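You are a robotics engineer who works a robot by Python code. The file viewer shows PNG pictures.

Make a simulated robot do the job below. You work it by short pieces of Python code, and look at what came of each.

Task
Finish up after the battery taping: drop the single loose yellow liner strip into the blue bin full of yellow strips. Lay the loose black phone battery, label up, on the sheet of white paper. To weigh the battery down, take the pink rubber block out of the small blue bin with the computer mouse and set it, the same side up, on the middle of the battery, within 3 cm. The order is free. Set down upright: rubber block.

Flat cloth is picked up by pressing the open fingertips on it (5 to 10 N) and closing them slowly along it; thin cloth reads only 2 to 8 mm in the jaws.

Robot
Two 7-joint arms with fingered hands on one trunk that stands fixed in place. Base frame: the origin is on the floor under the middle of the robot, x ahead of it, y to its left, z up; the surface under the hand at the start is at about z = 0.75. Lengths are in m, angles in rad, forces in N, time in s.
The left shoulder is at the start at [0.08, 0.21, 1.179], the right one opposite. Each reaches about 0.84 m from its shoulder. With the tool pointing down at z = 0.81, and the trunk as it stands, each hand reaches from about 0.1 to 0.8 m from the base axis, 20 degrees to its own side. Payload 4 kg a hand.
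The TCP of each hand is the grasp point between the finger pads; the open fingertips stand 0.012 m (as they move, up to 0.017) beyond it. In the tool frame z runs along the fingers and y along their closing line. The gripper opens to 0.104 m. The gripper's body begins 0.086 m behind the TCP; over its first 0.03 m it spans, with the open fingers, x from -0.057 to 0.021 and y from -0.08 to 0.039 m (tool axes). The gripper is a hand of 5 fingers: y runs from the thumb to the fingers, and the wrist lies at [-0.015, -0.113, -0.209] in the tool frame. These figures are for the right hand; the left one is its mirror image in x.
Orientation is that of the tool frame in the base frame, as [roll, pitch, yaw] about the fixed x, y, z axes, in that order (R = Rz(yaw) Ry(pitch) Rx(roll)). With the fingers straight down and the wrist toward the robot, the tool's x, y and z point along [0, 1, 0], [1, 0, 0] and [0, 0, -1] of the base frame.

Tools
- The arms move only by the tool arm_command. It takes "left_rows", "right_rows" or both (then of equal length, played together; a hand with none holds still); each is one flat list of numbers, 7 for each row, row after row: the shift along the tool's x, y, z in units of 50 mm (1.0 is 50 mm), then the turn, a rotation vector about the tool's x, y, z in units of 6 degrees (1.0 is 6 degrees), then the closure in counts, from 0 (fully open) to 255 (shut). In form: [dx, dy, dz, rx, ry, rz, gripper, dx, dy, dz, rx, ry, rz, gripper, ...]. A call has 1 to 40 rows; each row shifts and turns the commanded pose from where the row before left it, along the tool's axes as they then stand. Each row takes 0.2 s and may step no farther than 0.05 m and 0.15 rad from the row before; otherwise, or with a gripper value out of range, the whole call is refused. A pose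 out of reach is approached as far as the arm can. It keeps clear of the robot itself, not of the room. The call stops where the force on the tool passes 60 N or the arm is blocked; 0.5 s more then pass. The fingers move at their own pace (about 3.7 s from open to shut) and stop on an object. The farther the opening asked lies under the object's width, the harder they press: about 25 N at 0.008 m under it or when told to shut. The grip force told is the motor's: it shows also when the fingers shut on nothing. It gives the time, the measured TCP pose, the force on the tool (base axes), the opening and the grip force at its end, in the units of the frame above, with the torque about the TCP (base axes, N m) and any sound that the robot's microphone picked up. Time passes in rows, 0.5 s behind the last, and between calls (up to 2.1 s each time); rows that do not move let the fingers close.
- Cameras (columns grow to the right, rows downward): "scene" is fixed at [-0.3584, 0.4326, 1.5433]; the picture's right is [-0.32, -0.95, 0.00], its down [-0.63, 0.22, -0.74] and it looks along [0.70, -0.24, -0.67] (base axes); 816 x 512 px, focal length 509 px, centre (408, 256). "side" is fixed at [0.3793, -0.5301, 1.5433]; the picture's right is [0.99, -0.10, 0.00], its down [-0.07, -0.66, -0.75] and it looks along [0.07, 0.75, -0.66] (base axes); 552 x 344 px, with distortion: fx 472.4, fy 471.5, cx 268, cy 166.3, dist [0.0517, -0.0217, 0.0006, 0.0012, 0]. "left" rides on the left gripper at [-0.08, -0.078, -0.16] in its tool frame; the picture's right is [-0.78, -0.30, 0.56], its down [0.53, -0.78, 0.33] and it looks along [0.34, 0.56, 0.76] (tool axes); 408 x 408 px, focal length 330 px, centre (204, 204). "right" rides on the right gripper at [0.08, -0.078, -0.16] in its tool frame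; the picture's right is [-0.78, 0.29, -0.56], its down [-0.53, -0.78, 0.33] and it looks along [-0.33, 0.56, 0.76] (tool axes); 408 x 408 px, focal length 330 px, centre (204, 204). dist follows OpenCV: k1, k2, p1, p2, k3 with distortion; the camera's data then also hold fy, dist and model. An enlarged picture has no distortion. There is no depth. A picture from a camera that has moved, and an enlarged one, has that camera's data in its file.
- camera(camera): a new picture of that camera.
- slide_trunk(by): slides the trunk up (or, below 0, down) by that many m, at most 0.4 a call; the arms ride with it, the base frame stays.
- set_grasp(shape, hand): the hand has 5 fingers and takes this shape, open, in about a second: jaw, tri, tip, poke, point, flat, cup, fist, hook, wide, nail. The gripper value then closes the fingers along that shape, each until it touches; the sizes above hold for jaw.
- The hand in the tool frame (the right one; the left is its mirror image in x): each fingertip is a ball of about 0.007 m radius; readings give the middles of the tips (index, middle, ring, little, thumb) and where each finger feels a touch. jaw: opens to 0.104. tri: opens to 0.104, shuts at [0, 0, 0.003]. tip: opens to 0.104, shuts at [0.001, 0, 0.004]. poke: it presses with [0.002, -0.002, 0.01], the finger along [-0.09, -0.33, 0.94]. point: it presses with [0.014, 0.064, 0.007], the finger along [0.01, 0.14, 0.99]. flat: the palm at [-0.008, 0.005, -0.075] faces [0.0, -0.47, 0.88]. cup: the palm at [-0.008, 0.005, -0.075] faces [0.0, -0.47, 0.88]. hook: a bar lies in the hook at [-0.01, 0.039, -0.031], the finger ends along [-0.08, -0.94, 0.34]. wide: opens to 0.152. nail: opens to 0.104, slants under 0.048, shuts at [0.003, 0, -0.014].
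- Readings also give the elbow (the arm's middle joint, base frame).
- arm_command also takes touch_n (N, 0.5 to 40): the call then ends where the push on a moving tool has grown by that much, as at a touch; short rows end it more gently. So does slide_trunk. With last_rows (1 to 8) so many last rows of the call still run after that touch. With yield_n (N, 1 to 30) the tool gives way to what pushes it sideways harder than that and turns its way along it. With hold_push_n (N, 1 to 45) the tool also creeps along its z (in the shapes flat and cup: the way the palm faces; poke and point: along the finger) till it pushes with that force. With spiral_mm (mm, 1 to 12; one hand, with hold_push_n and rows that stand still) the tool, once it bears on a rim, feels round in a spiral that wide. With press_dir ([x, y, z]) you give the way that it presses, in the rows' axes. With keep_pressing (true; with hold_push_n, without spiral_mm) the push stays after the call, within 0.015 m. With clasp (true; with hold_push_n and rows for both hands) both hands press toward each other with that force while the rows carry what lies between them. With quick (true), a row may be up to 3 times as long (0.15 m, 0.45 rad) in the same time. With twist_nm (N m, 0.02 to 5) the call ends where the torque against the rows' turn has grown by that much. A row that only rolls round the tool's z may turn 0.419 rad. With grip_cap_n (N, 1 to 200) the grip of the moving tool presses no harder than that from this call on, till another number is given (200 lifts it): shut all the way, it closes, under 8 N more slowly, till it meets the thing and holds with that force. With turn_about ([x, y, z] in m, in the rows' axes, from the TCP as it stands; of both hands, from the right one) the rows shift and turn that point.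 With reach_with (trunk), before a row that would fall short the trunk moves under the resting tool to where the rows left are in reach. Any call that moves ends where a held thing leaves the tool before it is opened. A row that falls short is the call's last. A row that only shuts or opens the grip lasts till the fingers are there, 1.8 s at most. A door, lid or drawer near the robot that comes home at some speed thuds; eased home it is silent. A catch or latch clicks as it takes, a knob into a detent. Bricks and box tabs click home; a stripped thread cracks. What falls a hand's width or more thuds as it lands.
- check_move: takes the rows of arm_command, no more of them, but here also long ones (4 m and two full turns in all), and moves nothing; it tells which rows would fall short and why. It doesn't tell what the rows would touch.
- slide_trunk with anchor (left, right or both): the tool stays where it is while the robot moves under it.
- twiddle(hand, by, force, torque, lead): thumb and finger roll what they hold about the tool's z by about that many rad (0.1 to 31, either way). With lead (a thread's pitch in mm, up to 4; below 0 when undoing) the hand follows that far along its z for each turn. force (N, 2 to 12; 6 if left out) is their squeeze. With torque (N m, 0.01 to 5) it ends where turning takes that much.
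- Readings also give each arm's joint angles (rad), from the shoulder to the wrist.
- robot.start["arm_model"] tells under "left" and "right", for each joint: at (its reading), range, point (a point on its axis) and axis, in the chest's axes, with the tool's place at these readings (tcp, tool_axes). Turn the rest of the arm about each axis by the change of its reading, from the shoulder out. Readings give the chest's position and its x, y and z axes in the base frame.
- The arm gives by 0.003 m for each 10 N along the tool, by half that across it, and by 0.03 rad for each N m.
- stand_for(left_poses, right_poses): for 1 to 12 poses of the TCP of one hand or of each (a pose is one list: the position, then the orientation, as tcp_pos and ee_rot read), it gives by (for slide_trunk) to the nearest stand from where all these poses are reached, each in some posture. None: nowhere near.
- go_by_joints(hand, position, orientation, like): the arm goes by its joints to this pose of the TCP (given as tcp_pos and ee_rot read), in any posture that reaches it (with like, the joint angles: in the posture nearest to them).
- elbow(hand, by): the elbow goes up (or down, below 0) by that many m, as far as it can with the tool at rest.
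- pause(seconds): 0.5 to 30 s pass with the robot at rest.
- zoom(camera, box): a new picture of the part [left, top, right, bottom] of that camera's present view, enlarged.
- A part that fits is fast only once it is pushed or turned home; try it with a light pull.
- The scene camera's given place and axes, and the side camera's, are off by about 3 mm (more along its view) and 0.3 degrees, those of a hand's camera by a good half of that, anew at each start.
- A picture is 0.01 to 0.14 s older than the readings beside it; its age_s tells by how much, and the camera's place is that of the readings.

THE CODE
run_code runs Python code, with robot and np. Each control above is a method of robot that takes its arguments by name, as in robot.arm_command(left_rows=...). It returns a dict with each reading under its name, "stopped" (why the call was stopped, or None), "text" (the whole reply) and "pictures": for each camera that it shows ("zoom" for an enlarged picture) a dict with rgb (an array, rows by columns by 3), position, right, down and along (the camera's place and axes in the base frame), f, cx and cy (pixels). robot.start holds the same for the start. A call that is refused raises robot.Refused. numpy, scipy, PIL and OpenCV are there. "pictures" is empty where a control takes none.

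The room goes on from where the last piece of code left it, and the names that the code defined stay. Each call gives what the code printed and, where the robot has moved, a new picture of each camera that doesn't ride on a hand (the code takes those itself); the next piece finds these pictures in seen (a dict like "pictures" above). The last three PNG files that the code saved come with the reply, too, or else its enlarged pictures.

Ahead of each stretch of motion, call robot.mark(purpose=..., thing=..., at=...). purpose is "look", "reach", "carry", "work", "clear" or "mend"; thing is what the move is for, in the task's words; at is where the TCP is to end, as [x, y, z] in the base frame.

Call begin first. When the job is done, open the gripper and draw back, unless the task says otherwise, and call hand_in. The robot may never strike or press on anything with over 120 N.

Request:
begin()

```text
The code runs in /workdir/runs/start0.
time: 0.0
left_tcp_pos: [0.347, 0.3715, 1.0208]
left_ee_rot: [-3.14, 0.0, 1.571]
left_force: [-0.1, 0.7, 0.3]
left_ft_torque: [0.02, -0.01, -0.01]
left_opening: 0.1036
left_gripper_force: 0.0
left_shape: jaw
left_fingertips: [[-0.0059, 0.058, 0.0036], [0.011, 0.0596, 0.0036], [0.0279, 0.0598, -0.0004], [0.0433, 0.0579, -0.0195], [0.0004, -0.0593, 0.002]]
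left_joint angles: [1.41, 0.82, -0.613, 2.197, 1.049, -2.012, 0.058]
left_elbow: [0.1015, 0.415, 0.9655]
right_tcp_pos: [0.4247, 0.038, 1.0244]
right_ee_rot: [-3.14, 0.002, 1.574]
right_force: [-1.2, 0.3, 0.5]
right_ft_torque: [-0.01, 0.02, -0.02]
right_opening: 0.104
right_gripper_force: 0.1
right_shape: jaw
right_fingertips: [[0.006, 0.0584, 0.0021], [-0.0116, 0.0589, 0.0036], [-0.0277, 0.0588, -0.0007], [-0.0427, 0.0579, -0.0192], [0.0004, -0.0594, 0.0021]]
right_joint angles: [-1.007, 0.843, 0.278, 1.841, -0.717, -2.012, 0.236]
right_elbow: [0.1862, -0.027, 0.9653]
trunk travel left (down, up): [-0.554, 0.286]
chest position: [0.0022, 0.0009, 1.1785]
chest axes: [[1.0, 0.0004, -0.0017], [-0.0004, 1.0, -0.0016], [0.0017, 0.0016, 1.0]]
at 0 s; pictures: scene, side
```

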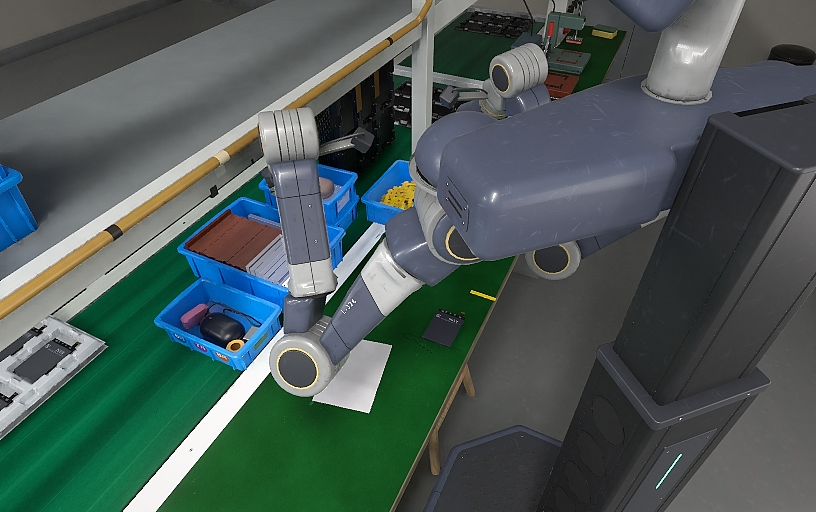

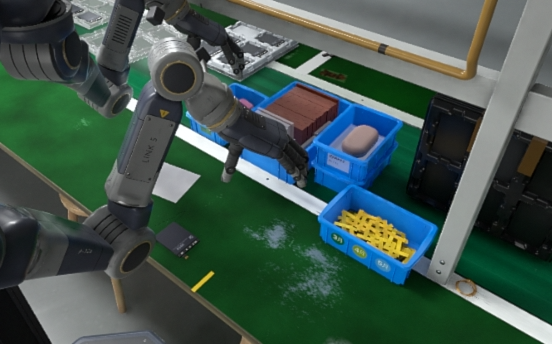

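```python
from PIL import Image
import json
print(robot.start.keys())
print(robot.start['arm_model'])
for k,v in robot.start['pictures'].items():
    print(k, {a:b for a,b in v.items() if a!='rgb'})
def save(p,name):
    Image.fromarray(p['rgb']).save(name)
z1=robot.zoom(camera='scene',box=[400,270,520,360]);save(z1['pictures']['zoom'],'a.png')
z2=robot.zoom(camera='scene',box=[140,260,300,380]);save(z2['pictures']['zoom'],'b.png')
z3=robot.zoom(camera='side',box=[140,200,240,310]);save(z3['pictures']['zoom'],'c.png')
print({a:b for a,b in z1['pictures']['zoom'].items() if a!='rgb'}, z1['pictures']['zoom']['rgb'].shape)
print(z1['text'])
```

```text
dict_keys(['stopped', 'text', 'time', 'left_tcp_pos', 'left_ee_rot', 'left_force', 'left_ft_torque', 'left_opening', 'left_gripper_force', 'left_shape', 'left_fingertips', 'left_joint angles', 'left_elbow', 'right_tcp_pos', 'right_ee_rot', 'right_force', 'right_ft_torque', 'right_opening', 'right_gripper_force', 'right_shape', 'right_fingertips', 'right_joint angles', 'right_elbow', 'trunk travel left (down, up)', 'chest position', 'chest axes', 'pictures', 'arm_model'])
{'left': {'at': [1.40935, 0.81996, -0.61279, 2.19807, 1.04842, -2.01219, 0.05725], 'range': [[-1.8675, 1.8675], [-1.15192, 2.16421], [-2.56563, 2.56563], [0.03491, 2.56563], [-2.86234, 2.86234], [-2.00713, 2.00713], [-3.00197, 3.00197]], 'point': [[0.0778, 0.208, 0.0706], [0.0779, 0.2081, 0.0006], [0.0886, 0.2731, -0.0607], [0.1004, 0.4157, -0.2157], [0.1351, 0.3935, -0.1267], [0.2293, 0.3826, 0.0539], [0.2716, 0.3827, -0.0019]], 'axis': [[-0.0017, -0.0016, 1.0], [0.987, -0.1607, 0.0015], [-0.1187, -0.7227, 0.6809], [0.7451, -0.5181, -0.42], [-0.4617, 0.0537, -0.8854], [-0.0453, -0.9983, -0.0369], [-0.6037, -0.0021, 0.7972]], 'slides': [False, False, False,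 False, False, False, False], 'tcp': [0.3433, 0.3681, -0.1551], 'tool_axes': [[-0.0003, 1.0, 0.0023], [1.0, 0.0003, 0.0024], [0.0024, 0.0023, -1.0]]}, 'right': {'at': [-1.0074, 0.84369, 0.27716, 1.8422, -0.71681, -2.01167, 0.2351], 'range': [[-1.8675, 1.8675], [-1.15192, 2.16421], [-2.56563, 2.56563], [0.03491, 2.56563], [-2.86234, 2.86234], [-2.00713, 2.00713], [-3.00197, 3.00197]], 'point': [[0.0778, -0.212, 0.0699], [0.0779, -0.2119, -0.0001], [0.114, -0.155, -0.0598], [0.1866, -0.03, -0.2134], [0.2184, -0.0242, -0.1208], [0.3088, 0.0185, 0.057], [0.3511, 0.0186, 0.0012]], 'axis': [[0.0017, 0.0016, -1.0], [0.8454, -0.5341, 0.0006], [0.4002, 0.6327, -0.6629], [0.7164, -0.6671, -0.2043], [0.4433, 0.2092, 0.8716], [0.1862, -0.9727, 0.1387], [0.6038, 0.0019, -0.7971]], 'slides': [False, False, False, False, False, False, False], 'tcp': [0.4228, 0.034, -0.1519], 'tool_axes': [[-0.0005, 1.0, 0.002], [1.0, 0.0005, 0.0025], [0.0025, 0.002, -1.0]]}}
scene {'position': array([-0.3584,  0.4326,  1.5433]), 'right': array([-0.3235, -0.9462,  0.    ]), 'down': array([-0.6328,  0.2164, -0.7434]), 'along': array([ 0.7034, -0.2405, -0.6688]), 'f': 509.2, 'cx': 408.0, 'cy': 256.0, 'age_s': 0.045}
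right {'position': array([0.349 , 0.1182, 1.1853]), 'right': array([ 0.2967, -0.7761,  0.5565]), 'down': array([-0.7775, -0.5346, -0.3311]), 'along': array([ 0.5545, -0.3345, -0.762 ]), 'f': 330.4, 'cx': 204.0, 'cy': 204.0, 'age_s': 0.054}
left {'position': array([0.2696, 0.2901, 1.1813]), 'right': array([-0.2952, -0.7762, -0.5572]), 'down': array([-0.7775,  0.5341, -0.3322]), 'along': array([ 0.5553,  0.3351, -0.7611]), 'f': 330.4, 'cx': 204.0, 'cy': 204.0, 'age_s': 0.026}
side {'position': array([ 0.3793, -0.5301,  1.5433]), 'right': array([ 0.995 , -0.0997,  0.    ]), 'down': array([-0.0658, -0.6568, -0.7512]), 'along': array([ 0.0749,  0.7474, -0.6601]), 'f': 472.4, 'cx': 268.0, 'cy': 166.3, 'fy': 471.5, 'dist': array([ 0.0517, -0.0217,  0.0006,  0.0012,  0.    ]), 'model': 'radial', 'age_s': 0.042}
{'position': array([-0.3584,  0.4326,  1.5433]), 'right': array([-0.3235, -0.9462,  0.    ]), 'down': array([-0.6328,  0.2164, -0.7434]), 'along': array([ 0.7034, -0.2405, -0.6688]), 'f': 2896.6, 'cx': 112.2, 'cy': -79.6, 'age_s': 0.045} (512, 816, 3)
5.69 times; it has an f, cx and cy of its own
at 0 s; pictures: a.png, b.png, c.png
```

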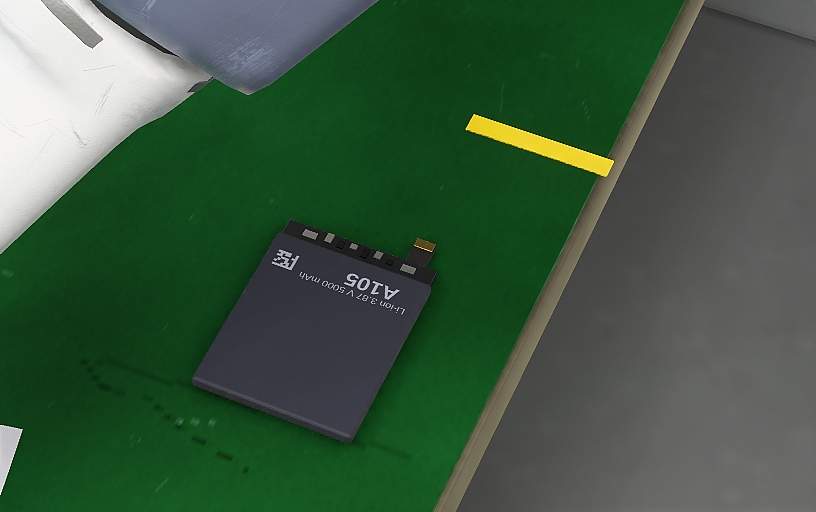

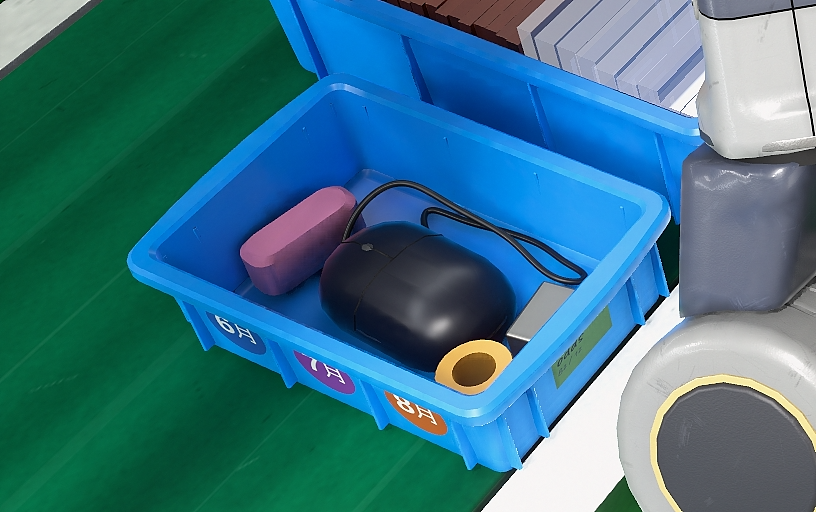

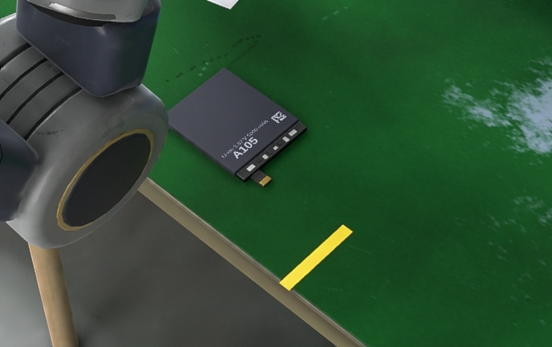

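```python
cl=robot.camera(camera='left')['pictures']['left'];cr=robot.camera(camera='right')['pictures']['right']
im=np.concatenate([cl['rgb'],cr['rgb']],1)
Image.fromarray(im).resize((1632,816),Image.LANCZOS).save('a.png')
Image.fromarray(robot.start['pictures']['side']['rgb']).resize((1656,1032),Image.LANCZOS).save('b.png')
Image.fromarray(robot.start['pictures']['scene']['rgb']).resize((1632,1024),Image.LANCZOS).save('c.png')
```

```text
at 0 s; pictures: a.png, b.png, c.png
```

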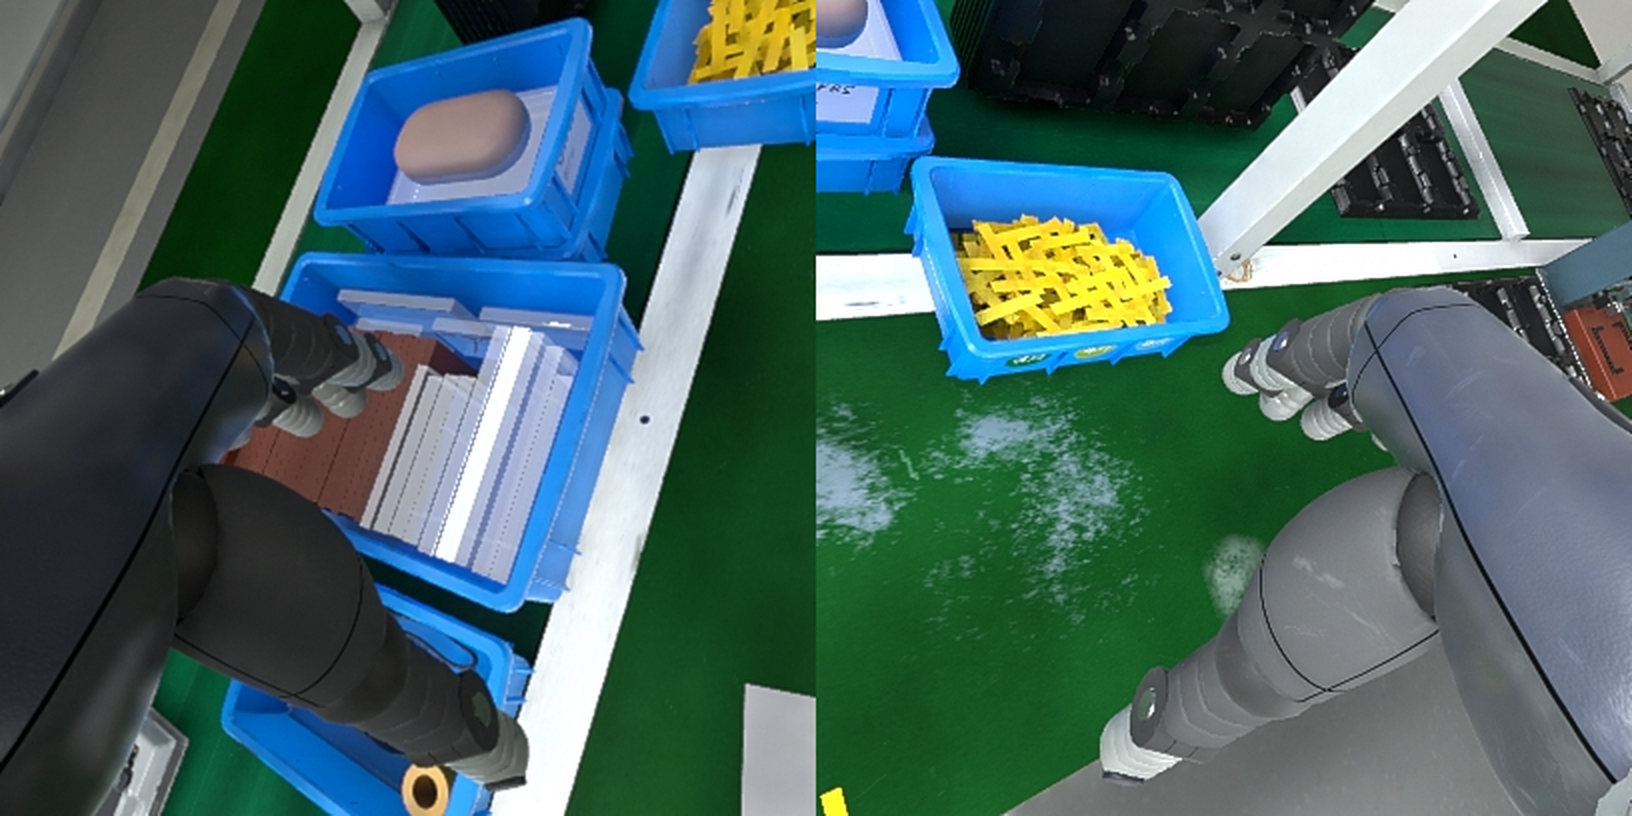

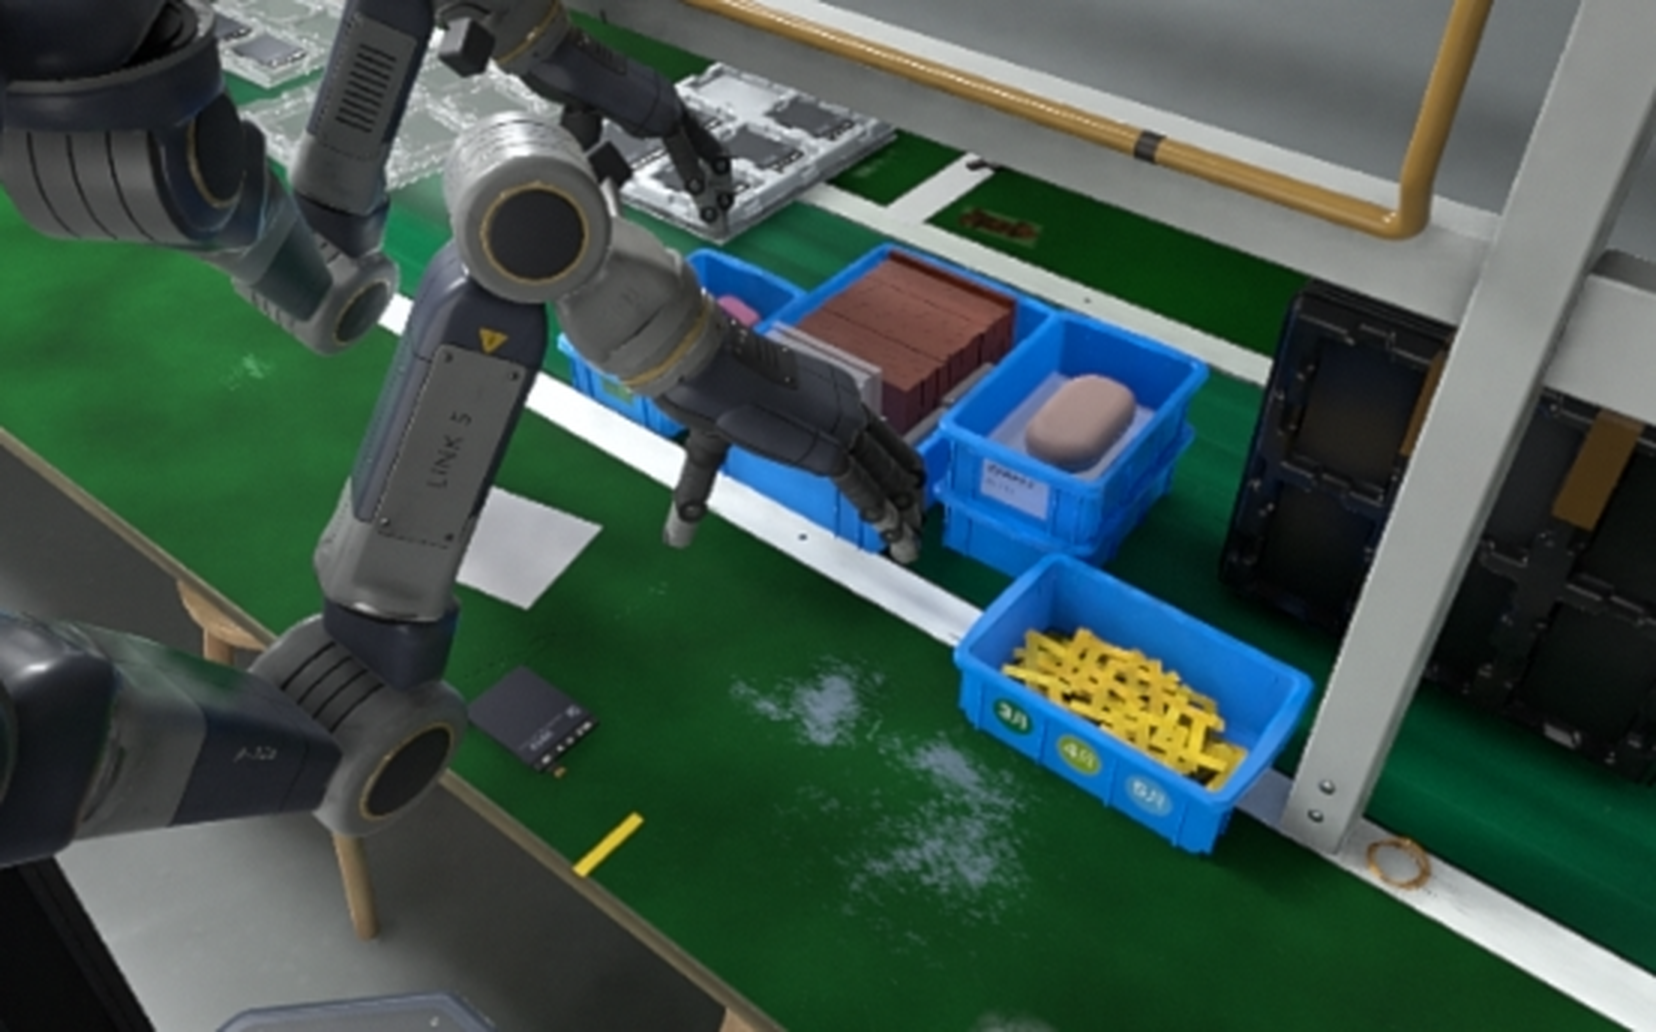

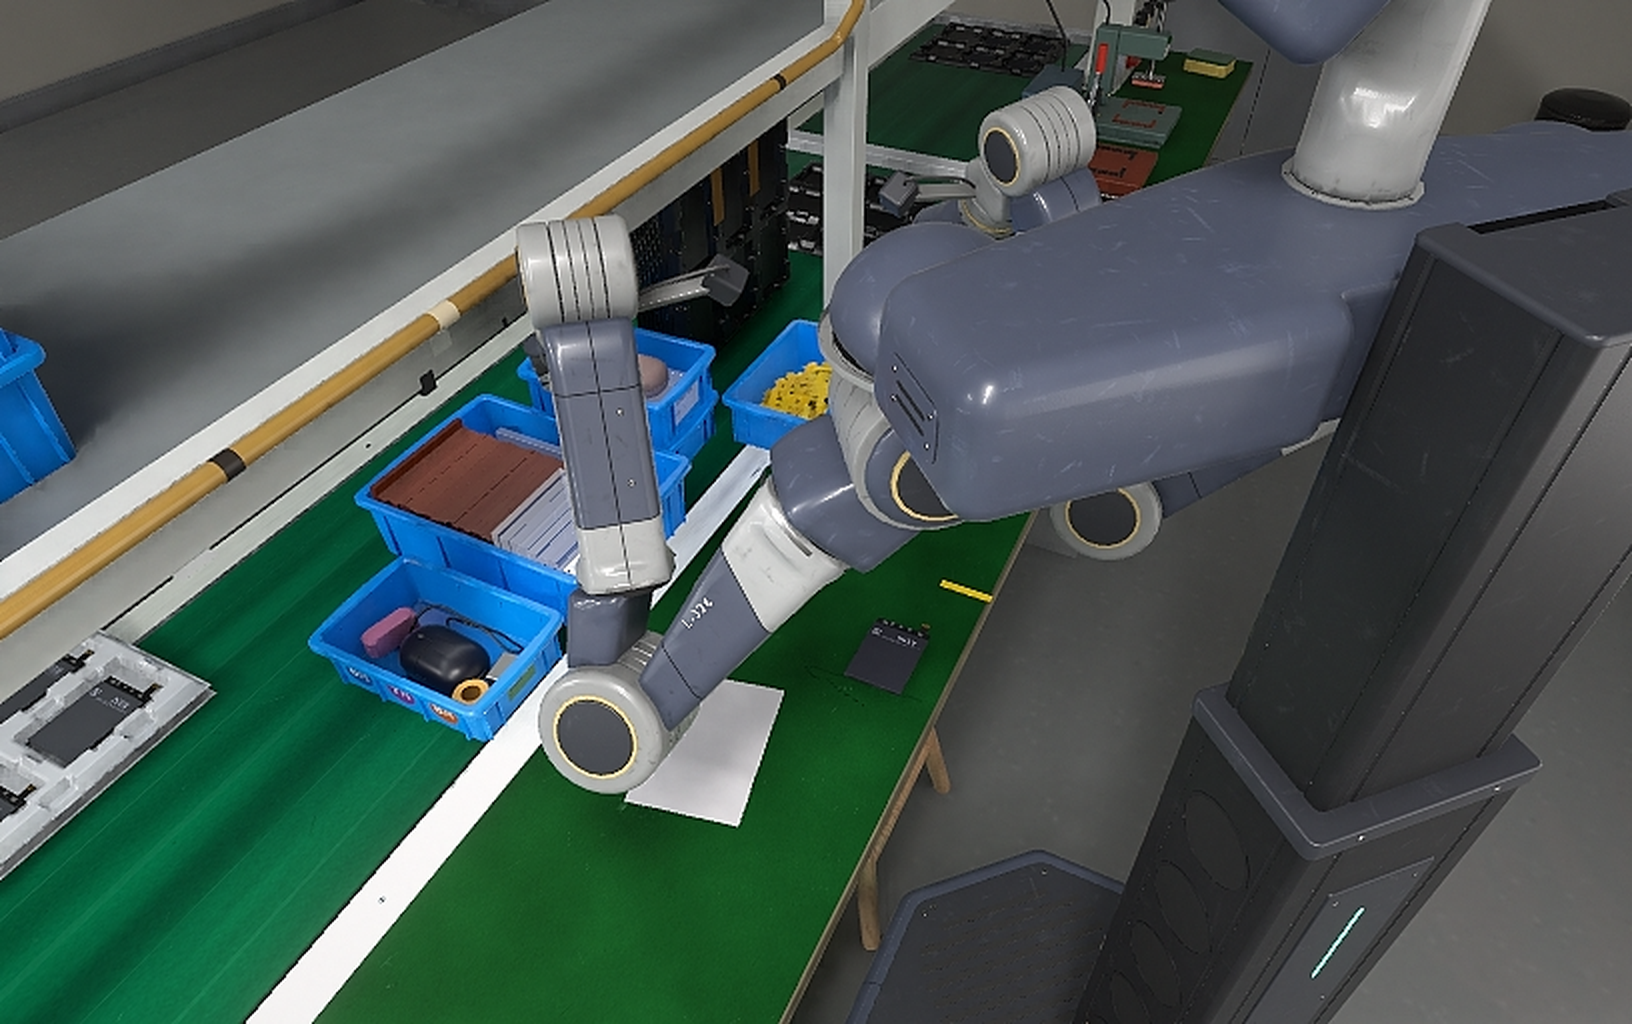

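```python
import cv2
from scipy.spatial.transform import Rotation as Rot
np.set_printoptions(precision=4,suppress=True,linewidth=150)
def ray(p,u,v):
    fx=p['f'];fy=p.get('fy',fx)
    if 'dist' in p and p['dist'] is not None:
        K=np.array([[fx,0,p['cx']],[0,fy,p['cy']],[0,0,1.]])
        x,y=cv2.undistortPoints(np.array([[[u,v]]],float),K,np.array(p['dist'],float))[0,0]
    else:
        x=(u-p['cx'])/fx;y=(v-p['cy'])/fy
    d=np.array(p['along'])+x*np.array(p['right'])+y*np.array(p['down'])
    return np.array(p['position'],float),d/np.linalg.norm(d)
def onz(p,u,v,z):
    o,d=ray(p,u,v);return o+d*(z-o[2])/d[2]
def tri(*obs):
    A=np.zeros((3,3));b=np.zeros(3);rs=[]
    for p,u,v in obs:
        o,d=ray(p,u,v);M=np.eye(3)-np.outer(d,d);A+=M;b+=M@o;rs.append((o,M))
    X=np.linalg.solve(A,b)
    return X,[round(float(np.linalg.norm(M@(X-o))),4) for o,M in rs]
def proj(p,X):
    d=np.array(X)-p['position'];z=d@p['along']
    x=d@p['right']/z;y=d@p['down']/z
    if 'dist' in p and p['dist'] is not None:
        k1,k2,p1,p2,k3=p['dist'];r2=x*x+y*y;s=1+k1*r2+k2*r2*r2+k3*r2**3
        x,y=x*s+2*p1*x*y+p2*(r2+2*x*x),y*s+p1*(r2+2*y*y)+2*p2*x*y
    return np.array([p['cx']+p['f']*x,p['cy']+p.get('fy',p['f'])*y])
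Z1=z1['pictures']['zoom'];Z2=z2['pictures']['zoom'];Z3=z3['pictures']['zoom']
S0=robot.start['pictures']['scene'];D0=robot.start['pictures']['side']
print('strip')
for a,b in [((473,114),(353,231)),((466,129),(344,225)),((614,160),(289,290)),((607,177),(279,283))]:
    print(tri((Z1,*a),(Z3,*b)), onz(Z1,*a,.75), onz(Z3,*b,.75))
print('battery')
for a,b in [((193,379),(224,68)),((290,220),(307,126)),((437,272),(244,180)),((425,245),(265,181))]:
    print(tri((Z1,*a),(Z3,*b)), onz(Z1,*a,.755), onz(Z3,*b,.755))
print(onz(Z1,352,436,.755))
print('paper')
print(tri((S0,784/2,690/2),(D0,528/3,608/3)))
for a in [(784,690),(738,826),(625,802),(727,680)]: print(onz(S0,a[0]/2,a[1]/2,.75))
for a in [(528,608),(602,526)]: print(onz(D0,a[0]/3,a[1]/3,.75))
print(onz(cl,745/2,684/2,.75))
print('ybin')
for a,b in [((955,657),(978-816,355)),((1055,553),(918-816,157)),((1311,680),(1174-816,172)),((1220,808),(1230-816,326))]:
    print(tri((D0,a[0]/3,a[1]/3),(cr,b[0]/2,b[1]/2)))
print(onz(cr,(821-816)/2,795/2,.75),onz(cr,(840-816)/2,788/2,.75))
z4=robot.zoom(camera='scene',box=[455,275,511,315]);Z4=z4['pictures']['zoom'];save(Z4,'a.png')
z5=robot.zoom(camera='side',box=[180,70,290,150]);Z5=z5['pictures']['zoom'];save(Z5,'b.png')
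z6=robot.zoom(camera='scene',box=[170,290,230,340]);Z6=z6['pictures']['zoom'];save(Z6,'c.png')
```

```text
strip
(array([0.3286, 0.053 , 0.7494]), [0.001, 0.001]) [0.3271 0.0529 0.75  ] [0.3293 0.0534 0.75  ]
(array([0.3227, 0.0586, 0.7489]), [0.0011, 0.0011]) [0.3207 0.0587 0.75  ] [0.3236 0.0586 0.75  ]
(array([0.2888, 0.0129, 0.7498]), [0.0006, 0.0006]) [0.288  0.0127 0.75  ] [0.2893 0.0133 0.75  ]
(array([0.2824, 0.0189, 0.7492]), [0.0007, 0.0007]) [0.2809 0.0191 0.75  ] [0.283 0.019 0.75 ]
battery
(array([0.24  , 0.1992, 0.7526]), [0.001, 0.001]) [0.2372 0.1994 0.755 ] [0.2411 0.1979 0.755 ]
(array([0.2986, 0.1402, 0.7523]), [0.0013, 0.0013]) [0.295  0.1406 0.755 ] [0.2998 0.1391 0.755 ]
(array([0.258 , 0.099 , 0.7519]), [0.0009, 0.0009]) [0.2547 0.0999 0.755 ] [0.259  0.0973 0.755 ]
(array([0.2717, 0.0975, 0.7512]), [0.0008, 0.0008]) [0.2679 0.0988 0.755 ] [0.2728 0.0951 0.755 ]
[0.1965 0.1568 0.755 ]
paper
(array([0.242 , 0.2611, 0.7493]), [0.0009, 0.0009])
[0.2405 0.2608 0.75  ]
[0.1125 0.3431 0.75  ]
[0.1677 0.4313 0.75  ]
[0.2704 0.3102 0.75  ]
[0.2427 0.2613 0.75  ]
[0.2992 0.3509 0.75  ]
[0.2987 0.3492 0.75  ]
ybin
(array([0.5479, 0.1174, 0.8167]), [0.0008, 0.0008])
(array([0.6406, 0.2115, 0.8189]), [0.0003, 0.0003])
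(array([0.7817, 0.0728, 0.8188]), [0.0, 0.0])
(array([ 0.6869, -0.0231,  0.8173]), [0.0015, 0.0015])
[0.3215 0.0596 0.75  ] [0.3268 0.0531 0.75  ]
at 0 s; pictures: a.png, b.png, c.png
```

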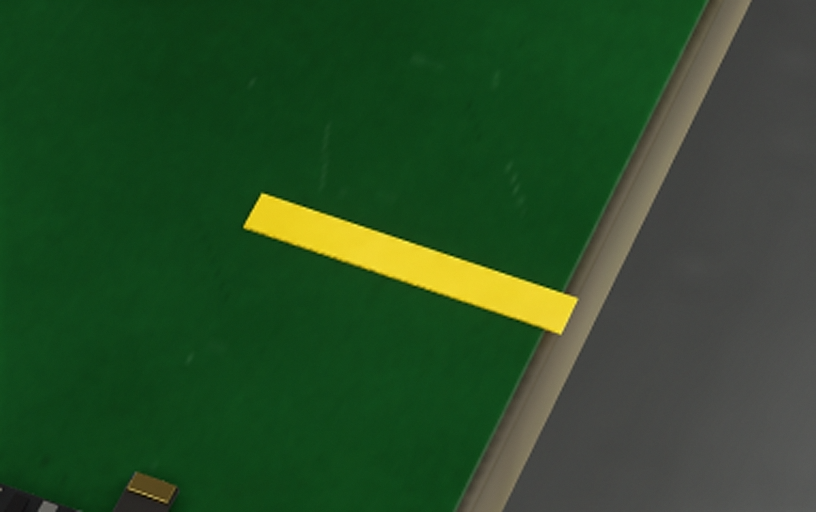

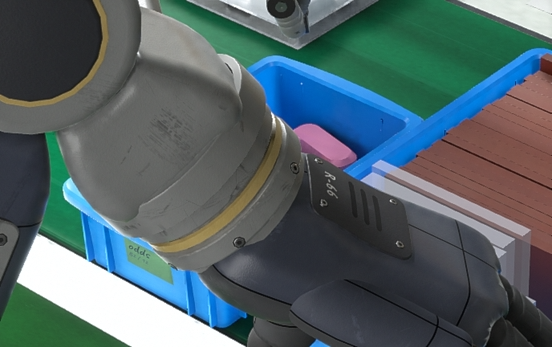

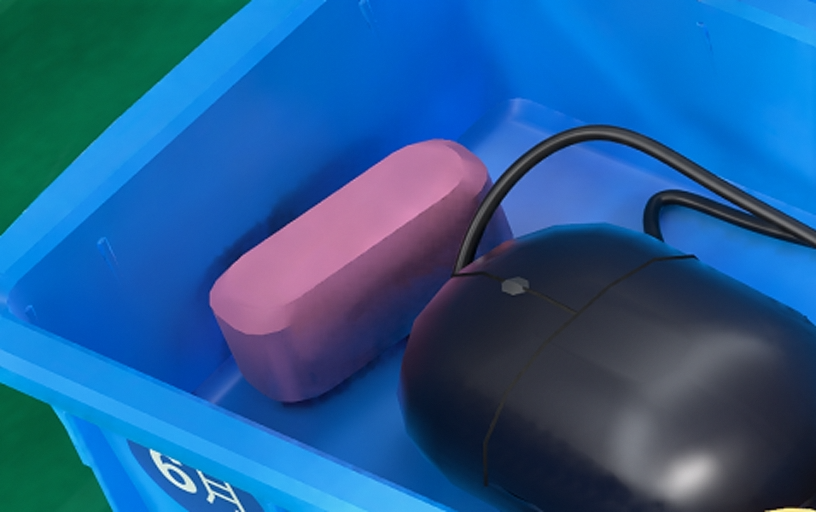

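```python
print('bin corners')
print(tri((Z2,127,262),(Z5,272,56)))
print(tri((Z2,335,74),(Z5,424,120)))
print(tri((Z2,480,420),(Z5,63,186)))
for a in [(127,262),(335,74),(670,200),(480,420)]: print(onz(Z2,*a,.815))
print('inner')
for a in [(148,257),(335,90),(645,203),(475,397)]: print(onz(Z2,*a,.815))
print('block')
print(tri((Z6,455,147),(Z5,350,160)))
for z in (.775,.78,.785,.79):
    print(z,[onz(Z6,*a,z) for a in [(235,315),(455,150),(345,230)]],[onz(Z5,*a,z) for a in [(350,160),(310,124),(356,156),(340,166)]])
print('bottom',onz(Z6,290,402,.752),onz(Z6,270,333,.785))
print('tape',tri((Z2,473,368),(cl,427/2,790/2)))
z7=robot.zoom(camera='side',box=[200,0,552,140]);Z7=z7['pictures']['zoom'];Image.fromarray(Z7['rgb']).resize((1104,694)).save('a.png')
z8=robot.zoom(camera='side',box=[220,80,280,120]);Z8=z8['pictures']['zoom'];Image.fromarray(Z8['rgb']).resize((1104,694)).save('b.png')
print(Z7['rgb'].shape)
```

```text
bin corners
(array([0.3996, 0.6836, 0.8059]), [0.0017, 0.0017])
(array([0.4939, 0.5915, 0.8072]), [0.0025, 0.0025])
(array([0.2619, 0.5431, 0.8052]), [0.0023, 0.0023])
[0.3881 0.6794 0.815 ]
[0.4814 0.5884 0.815 ]
[0.3478 0.4486 0.815 ]
[0.251  0.5403 0.815 ]
inner
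[0.3882 0.6708 0.815 ]
[0.4701 0.5888 0.815 ]
[0.3497 0.4596 0.815 ]
[0.2636 0.5412 0.815 ]
block
(array([0.4457, 0.5977, 0.7759]), [0.0018, 0.0018])
0.775 [array([0.4124, 0.6389, 0.775 ]), array([0.4435, 0.5969, 0.775 ]), array([0.4284, 0.6182, 0.775 ])] [array([0.4469, 0.6015, 0.775 ]), array([0.4231, 0.6473, 0.775 ]), array([0.4512, 0.6058, 0.775 ]), array([0.4398, 0.5952, 0.775 ])]
0.78 [array([0.4073, 0.6375, 0.78  ]), array([0.4383, 0.5958, 0.78  ]), array([0.4232, 0.617 , 0.78  ])] [array([0.4465, 0.5941, 0.78  ]), array([0.4228, 0.6397, 0.78  ]), array([0.4508, 0.5984, 0.78  ]), array([0.4394, 0.5878, 0.78  ])]
0.785 [array([0.4023, 0.6362, 0.785 ]), array([0.433 , 0.5947, 0.785 ]), array([0.4181, 0.6158, 0.785 ])] [array([0.446 , 0.5868, 0.785 ]), array([0.4225, 0.632 , 0.785 ]), array([0.4503, 0.591 , 0.785 ]), array([0.439 , 0.5805, 0.785 ])]
0.79 [array([0.3973, 0.6348, 0.79  ]), array([0.4278, 0.5937, 0.79  ]), array([0.413 , 0.6146, 0.79  ])] [array([0.4456, 0.5794, 0.79  ]), array([0.4222, 0.6243, 0.79  ]), array([0.4498, 0.5836, 0.79  ]), array([0.4386, 0.5732, 0.79  ])]
bottom [0.4085 0.6352 0.752 ] [0.3955 0.63   0.785 ]
tape (array([0.3095, 0.5462, 0.781 ]), [0.0005, 0.0005])
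(347, 552, 3)
at 0 s; pictures: a.png, b.png
```

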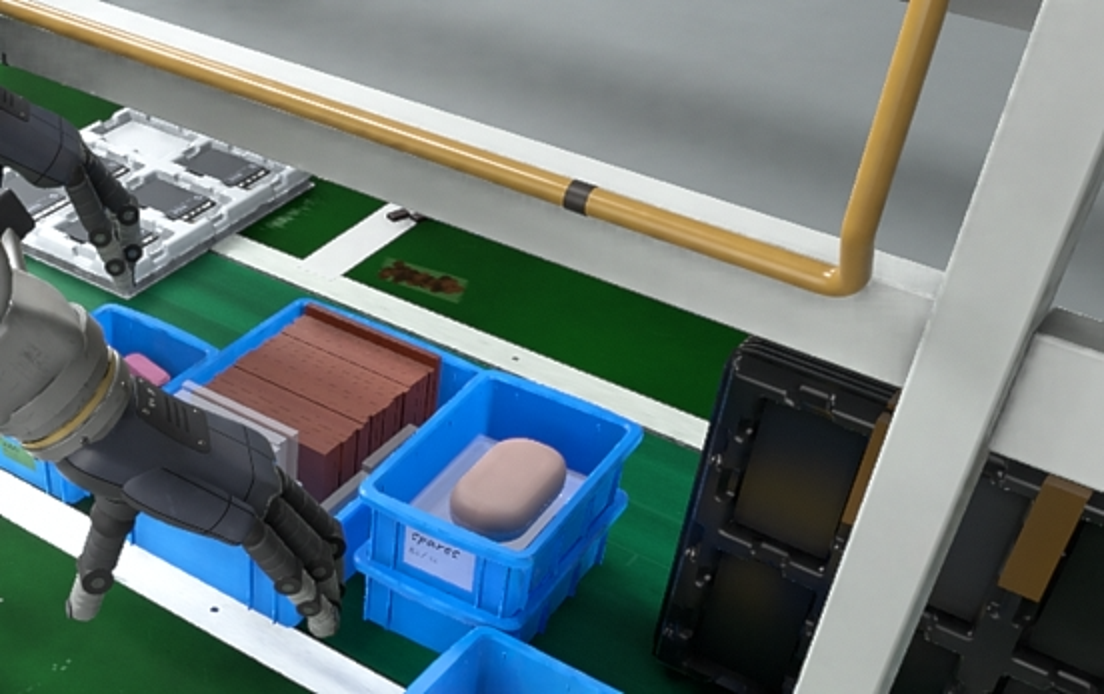

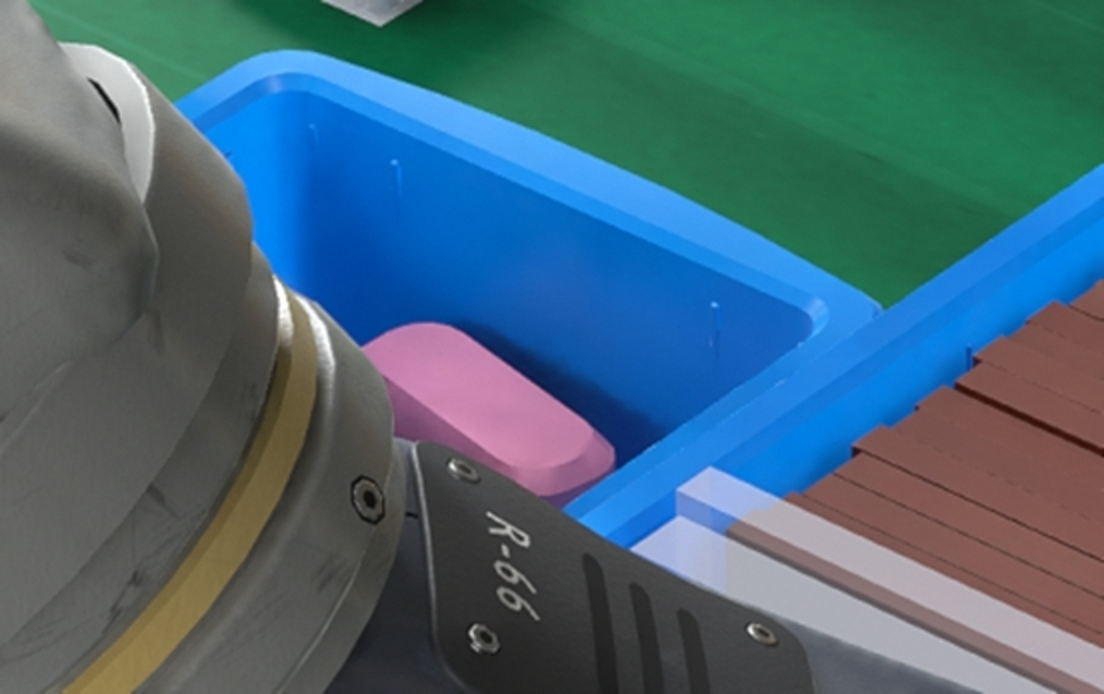

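```python
X,e=tri((S0,779/2,82/2),(D0,1148/3,146/3));print(X,e)
print(tri((S0,842/2,34/2),(D0,1408/3,222/3)))
for a in [(442,318),(229,463),(0,622)]: print(onz(S0,a[0]/2,a[1]/2,X[2]))
print('edge',onz(Z4,708,0,.749),onz(Z4,456,510,.749),onz(Z1,683,0,.749),onz(Z1,434,510,.749))
for a in [(262,193),(244,227),(579,298),(561,335)]: print(onz(Z4,*a,.7495))
print('post',onz(D0,1285/3,835/3,.752),onz(D0,1337/3,858/3,.752))
def topview(p,z,c,half,n=800,ang=0):
    # image up = direction ang (from +x), right = ang-90
    f=np.array([np.cos(ang),np.sin(ang)]);r=np.array([np.sin(ang),-np.cos(ang)])
    g=(np.arange(n)-n/2)*2*half/n
    U,V=np.meshgrid(g,-g)
    P=np.stack([c[0]+U*r[0]+V*f[0],c[1]+U*r[1]+V*f[1],np.full_like(U,z)],-1)-p['position']
    zz=P@p['along'];x=P@p['right']/zz;y=P@p['down']/zz
    if p.get('dist') is not None:
        k1,k2,p1,p2,k3=p['dist'];r2=x*x+y*y;s=1+k1*r2+k2*r2*r2
        x,y=x*s+2*p1*x*y+p2*(r2+2*x*x),y*s+p1*(r2+2*y*y)+2*p2*x*y
    return cv2.remap(p['rgb'],(p['cx']+p['f']*x).astype('f4'),(p['cy']+p.get('fy',p['f'])*y).astype('f4'),cv2.INTER_CUBIC)
def grid(im,half,step=.01):
    im=im.copy();n=im.shape[0];ov=im.copy()
    k=int(half/step)
    for i in range(-k,k+1):
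        t=int(round(n/2+i*step*n/2/half));col=(255,0,0) if i==0 else (255,255,255)
        cv2.line(ov,(t,0),(t,n),col,1);cv2.line(ov,(0,t),(n,t),col,1)
    return cv2.addWeighted(ov,.35,im,.65,0)
c=(.42,.61);a=np.radians(45)
Image.fromarray(np.concatenate([grid(topview(Z2,.777,c,.08,ang=a),.08),grid(topview(Z8,.777,c,.08,ang=a),.08)],1)).save('a.png')
Image.fromarray(np.concatenate([grid(topview(Z2,.807,c,.08,ang=a),.08),grid(topview(Z8,.807,c,.08,ang=a),.08)],1)).save('b.png')
```

```text
[0.6274 0.1343 1.1876] [0.0005, 0.0005]
(array([0.7225, 0.0336, 1.1949]), [0.0001, 0.0001])
[0.2776 0.477  1.1876]
[0.1587 0.598  1.1876]
[0.0662 0.6895 1.1876]
edge [ 0.3455 -0.041   0.749 ] [0.2523 0.0518 0.749 ] [ 0.3587 -0.0526  0.749 ] [0.1633 0.1405 0.749 ]
[0.3272 0.0524 0.7495]
[0.3209 0.0585 0.7495]
[0.2878 0.0124 0.7495]
[0.2812 0.0189 0.7495]
post [ 0.7517 -0.0013  0.752 ] [ 0.7787 -0.0216  0.752 ]
at 0 s; pictures: a.png, b.png
```

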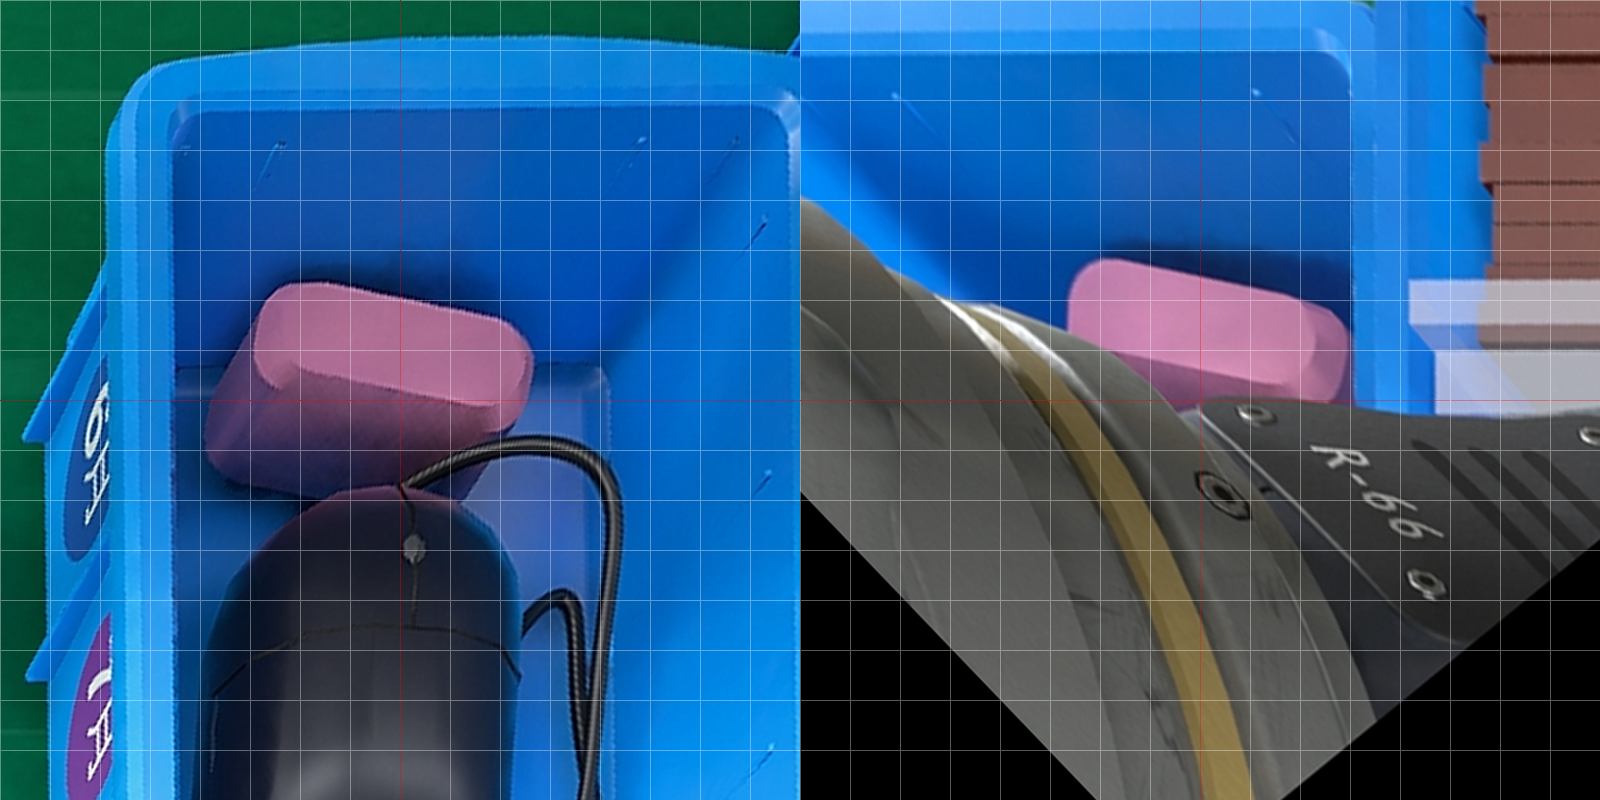

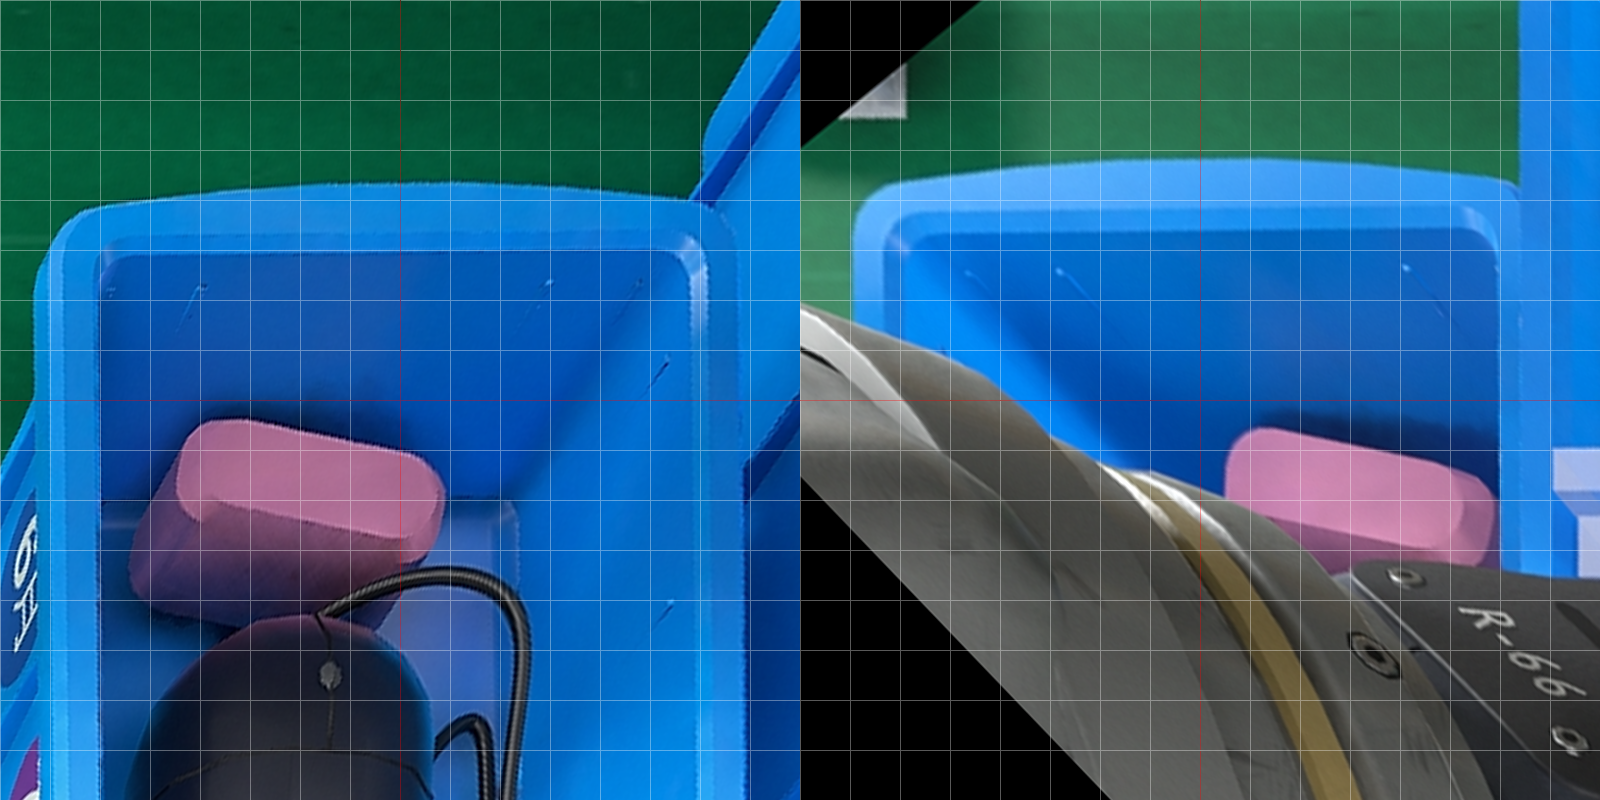

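```python
def uv(X): return np.array([(X[0]+X[1])/2**.5,(X[1]-X[0])/2**.5,X[2]])
def xy(u,v,z): return np.array([(u-v)/2**.5,(u+v)/2**.5,z])
def onu(p,a,b,u):
    o,d=ray(p,a,b);n=np.array([1,1,0])/2**.5
    return uv(o+d*(u-o@n)/(d@n))
for u in (.53,.55,.57,.6):
    print(u,'side low',onu(Z7,740/2,335/2,u),onu(Z7,320/2,178/2,u),onu(Z7,10/2,67/2,u))
za=robot.zoom(camera='scene',box=[0,120,300,350])['pictures']['zoom'];Image.fromarray(za['rgb']).resize((1632,1024)).save('a.png')
zb=robot.zoom(camera='scene',box=[300,0,480,160])['pictures']['zoom'];Image.fromarray(zb['rgb']).resize((1632,1024)).save('b.png')
print(uv(S0['position']),uv(D0['position']))
```

```text
0.53 side low [ 0.53   -0.4476  1.151 ] [ 0.53   -0.1975  1.1529] [0.53   0.0471 1.1515]
0.55 side low [ 0.55   -0.4415  1.1386] [ 0.55   -0.1835  1.1407] [0.55   0.0688 1.1392]
0.57 side low [ 0.57   -0.4354  1.1263] [ 0.57   -0.1695  1.1284] [0.57   0.0905 1.1269]
0.6 side low [ 0.6    -0.4262  1.1078] [ 0.6    -0.1485  1.11  ] [0.6    0.123  1.1084]
[0.0525 0.5593 1.5433] [-0.1066 -0.643   1.5433]
at 0 s; pictures: a.png, b.png
```

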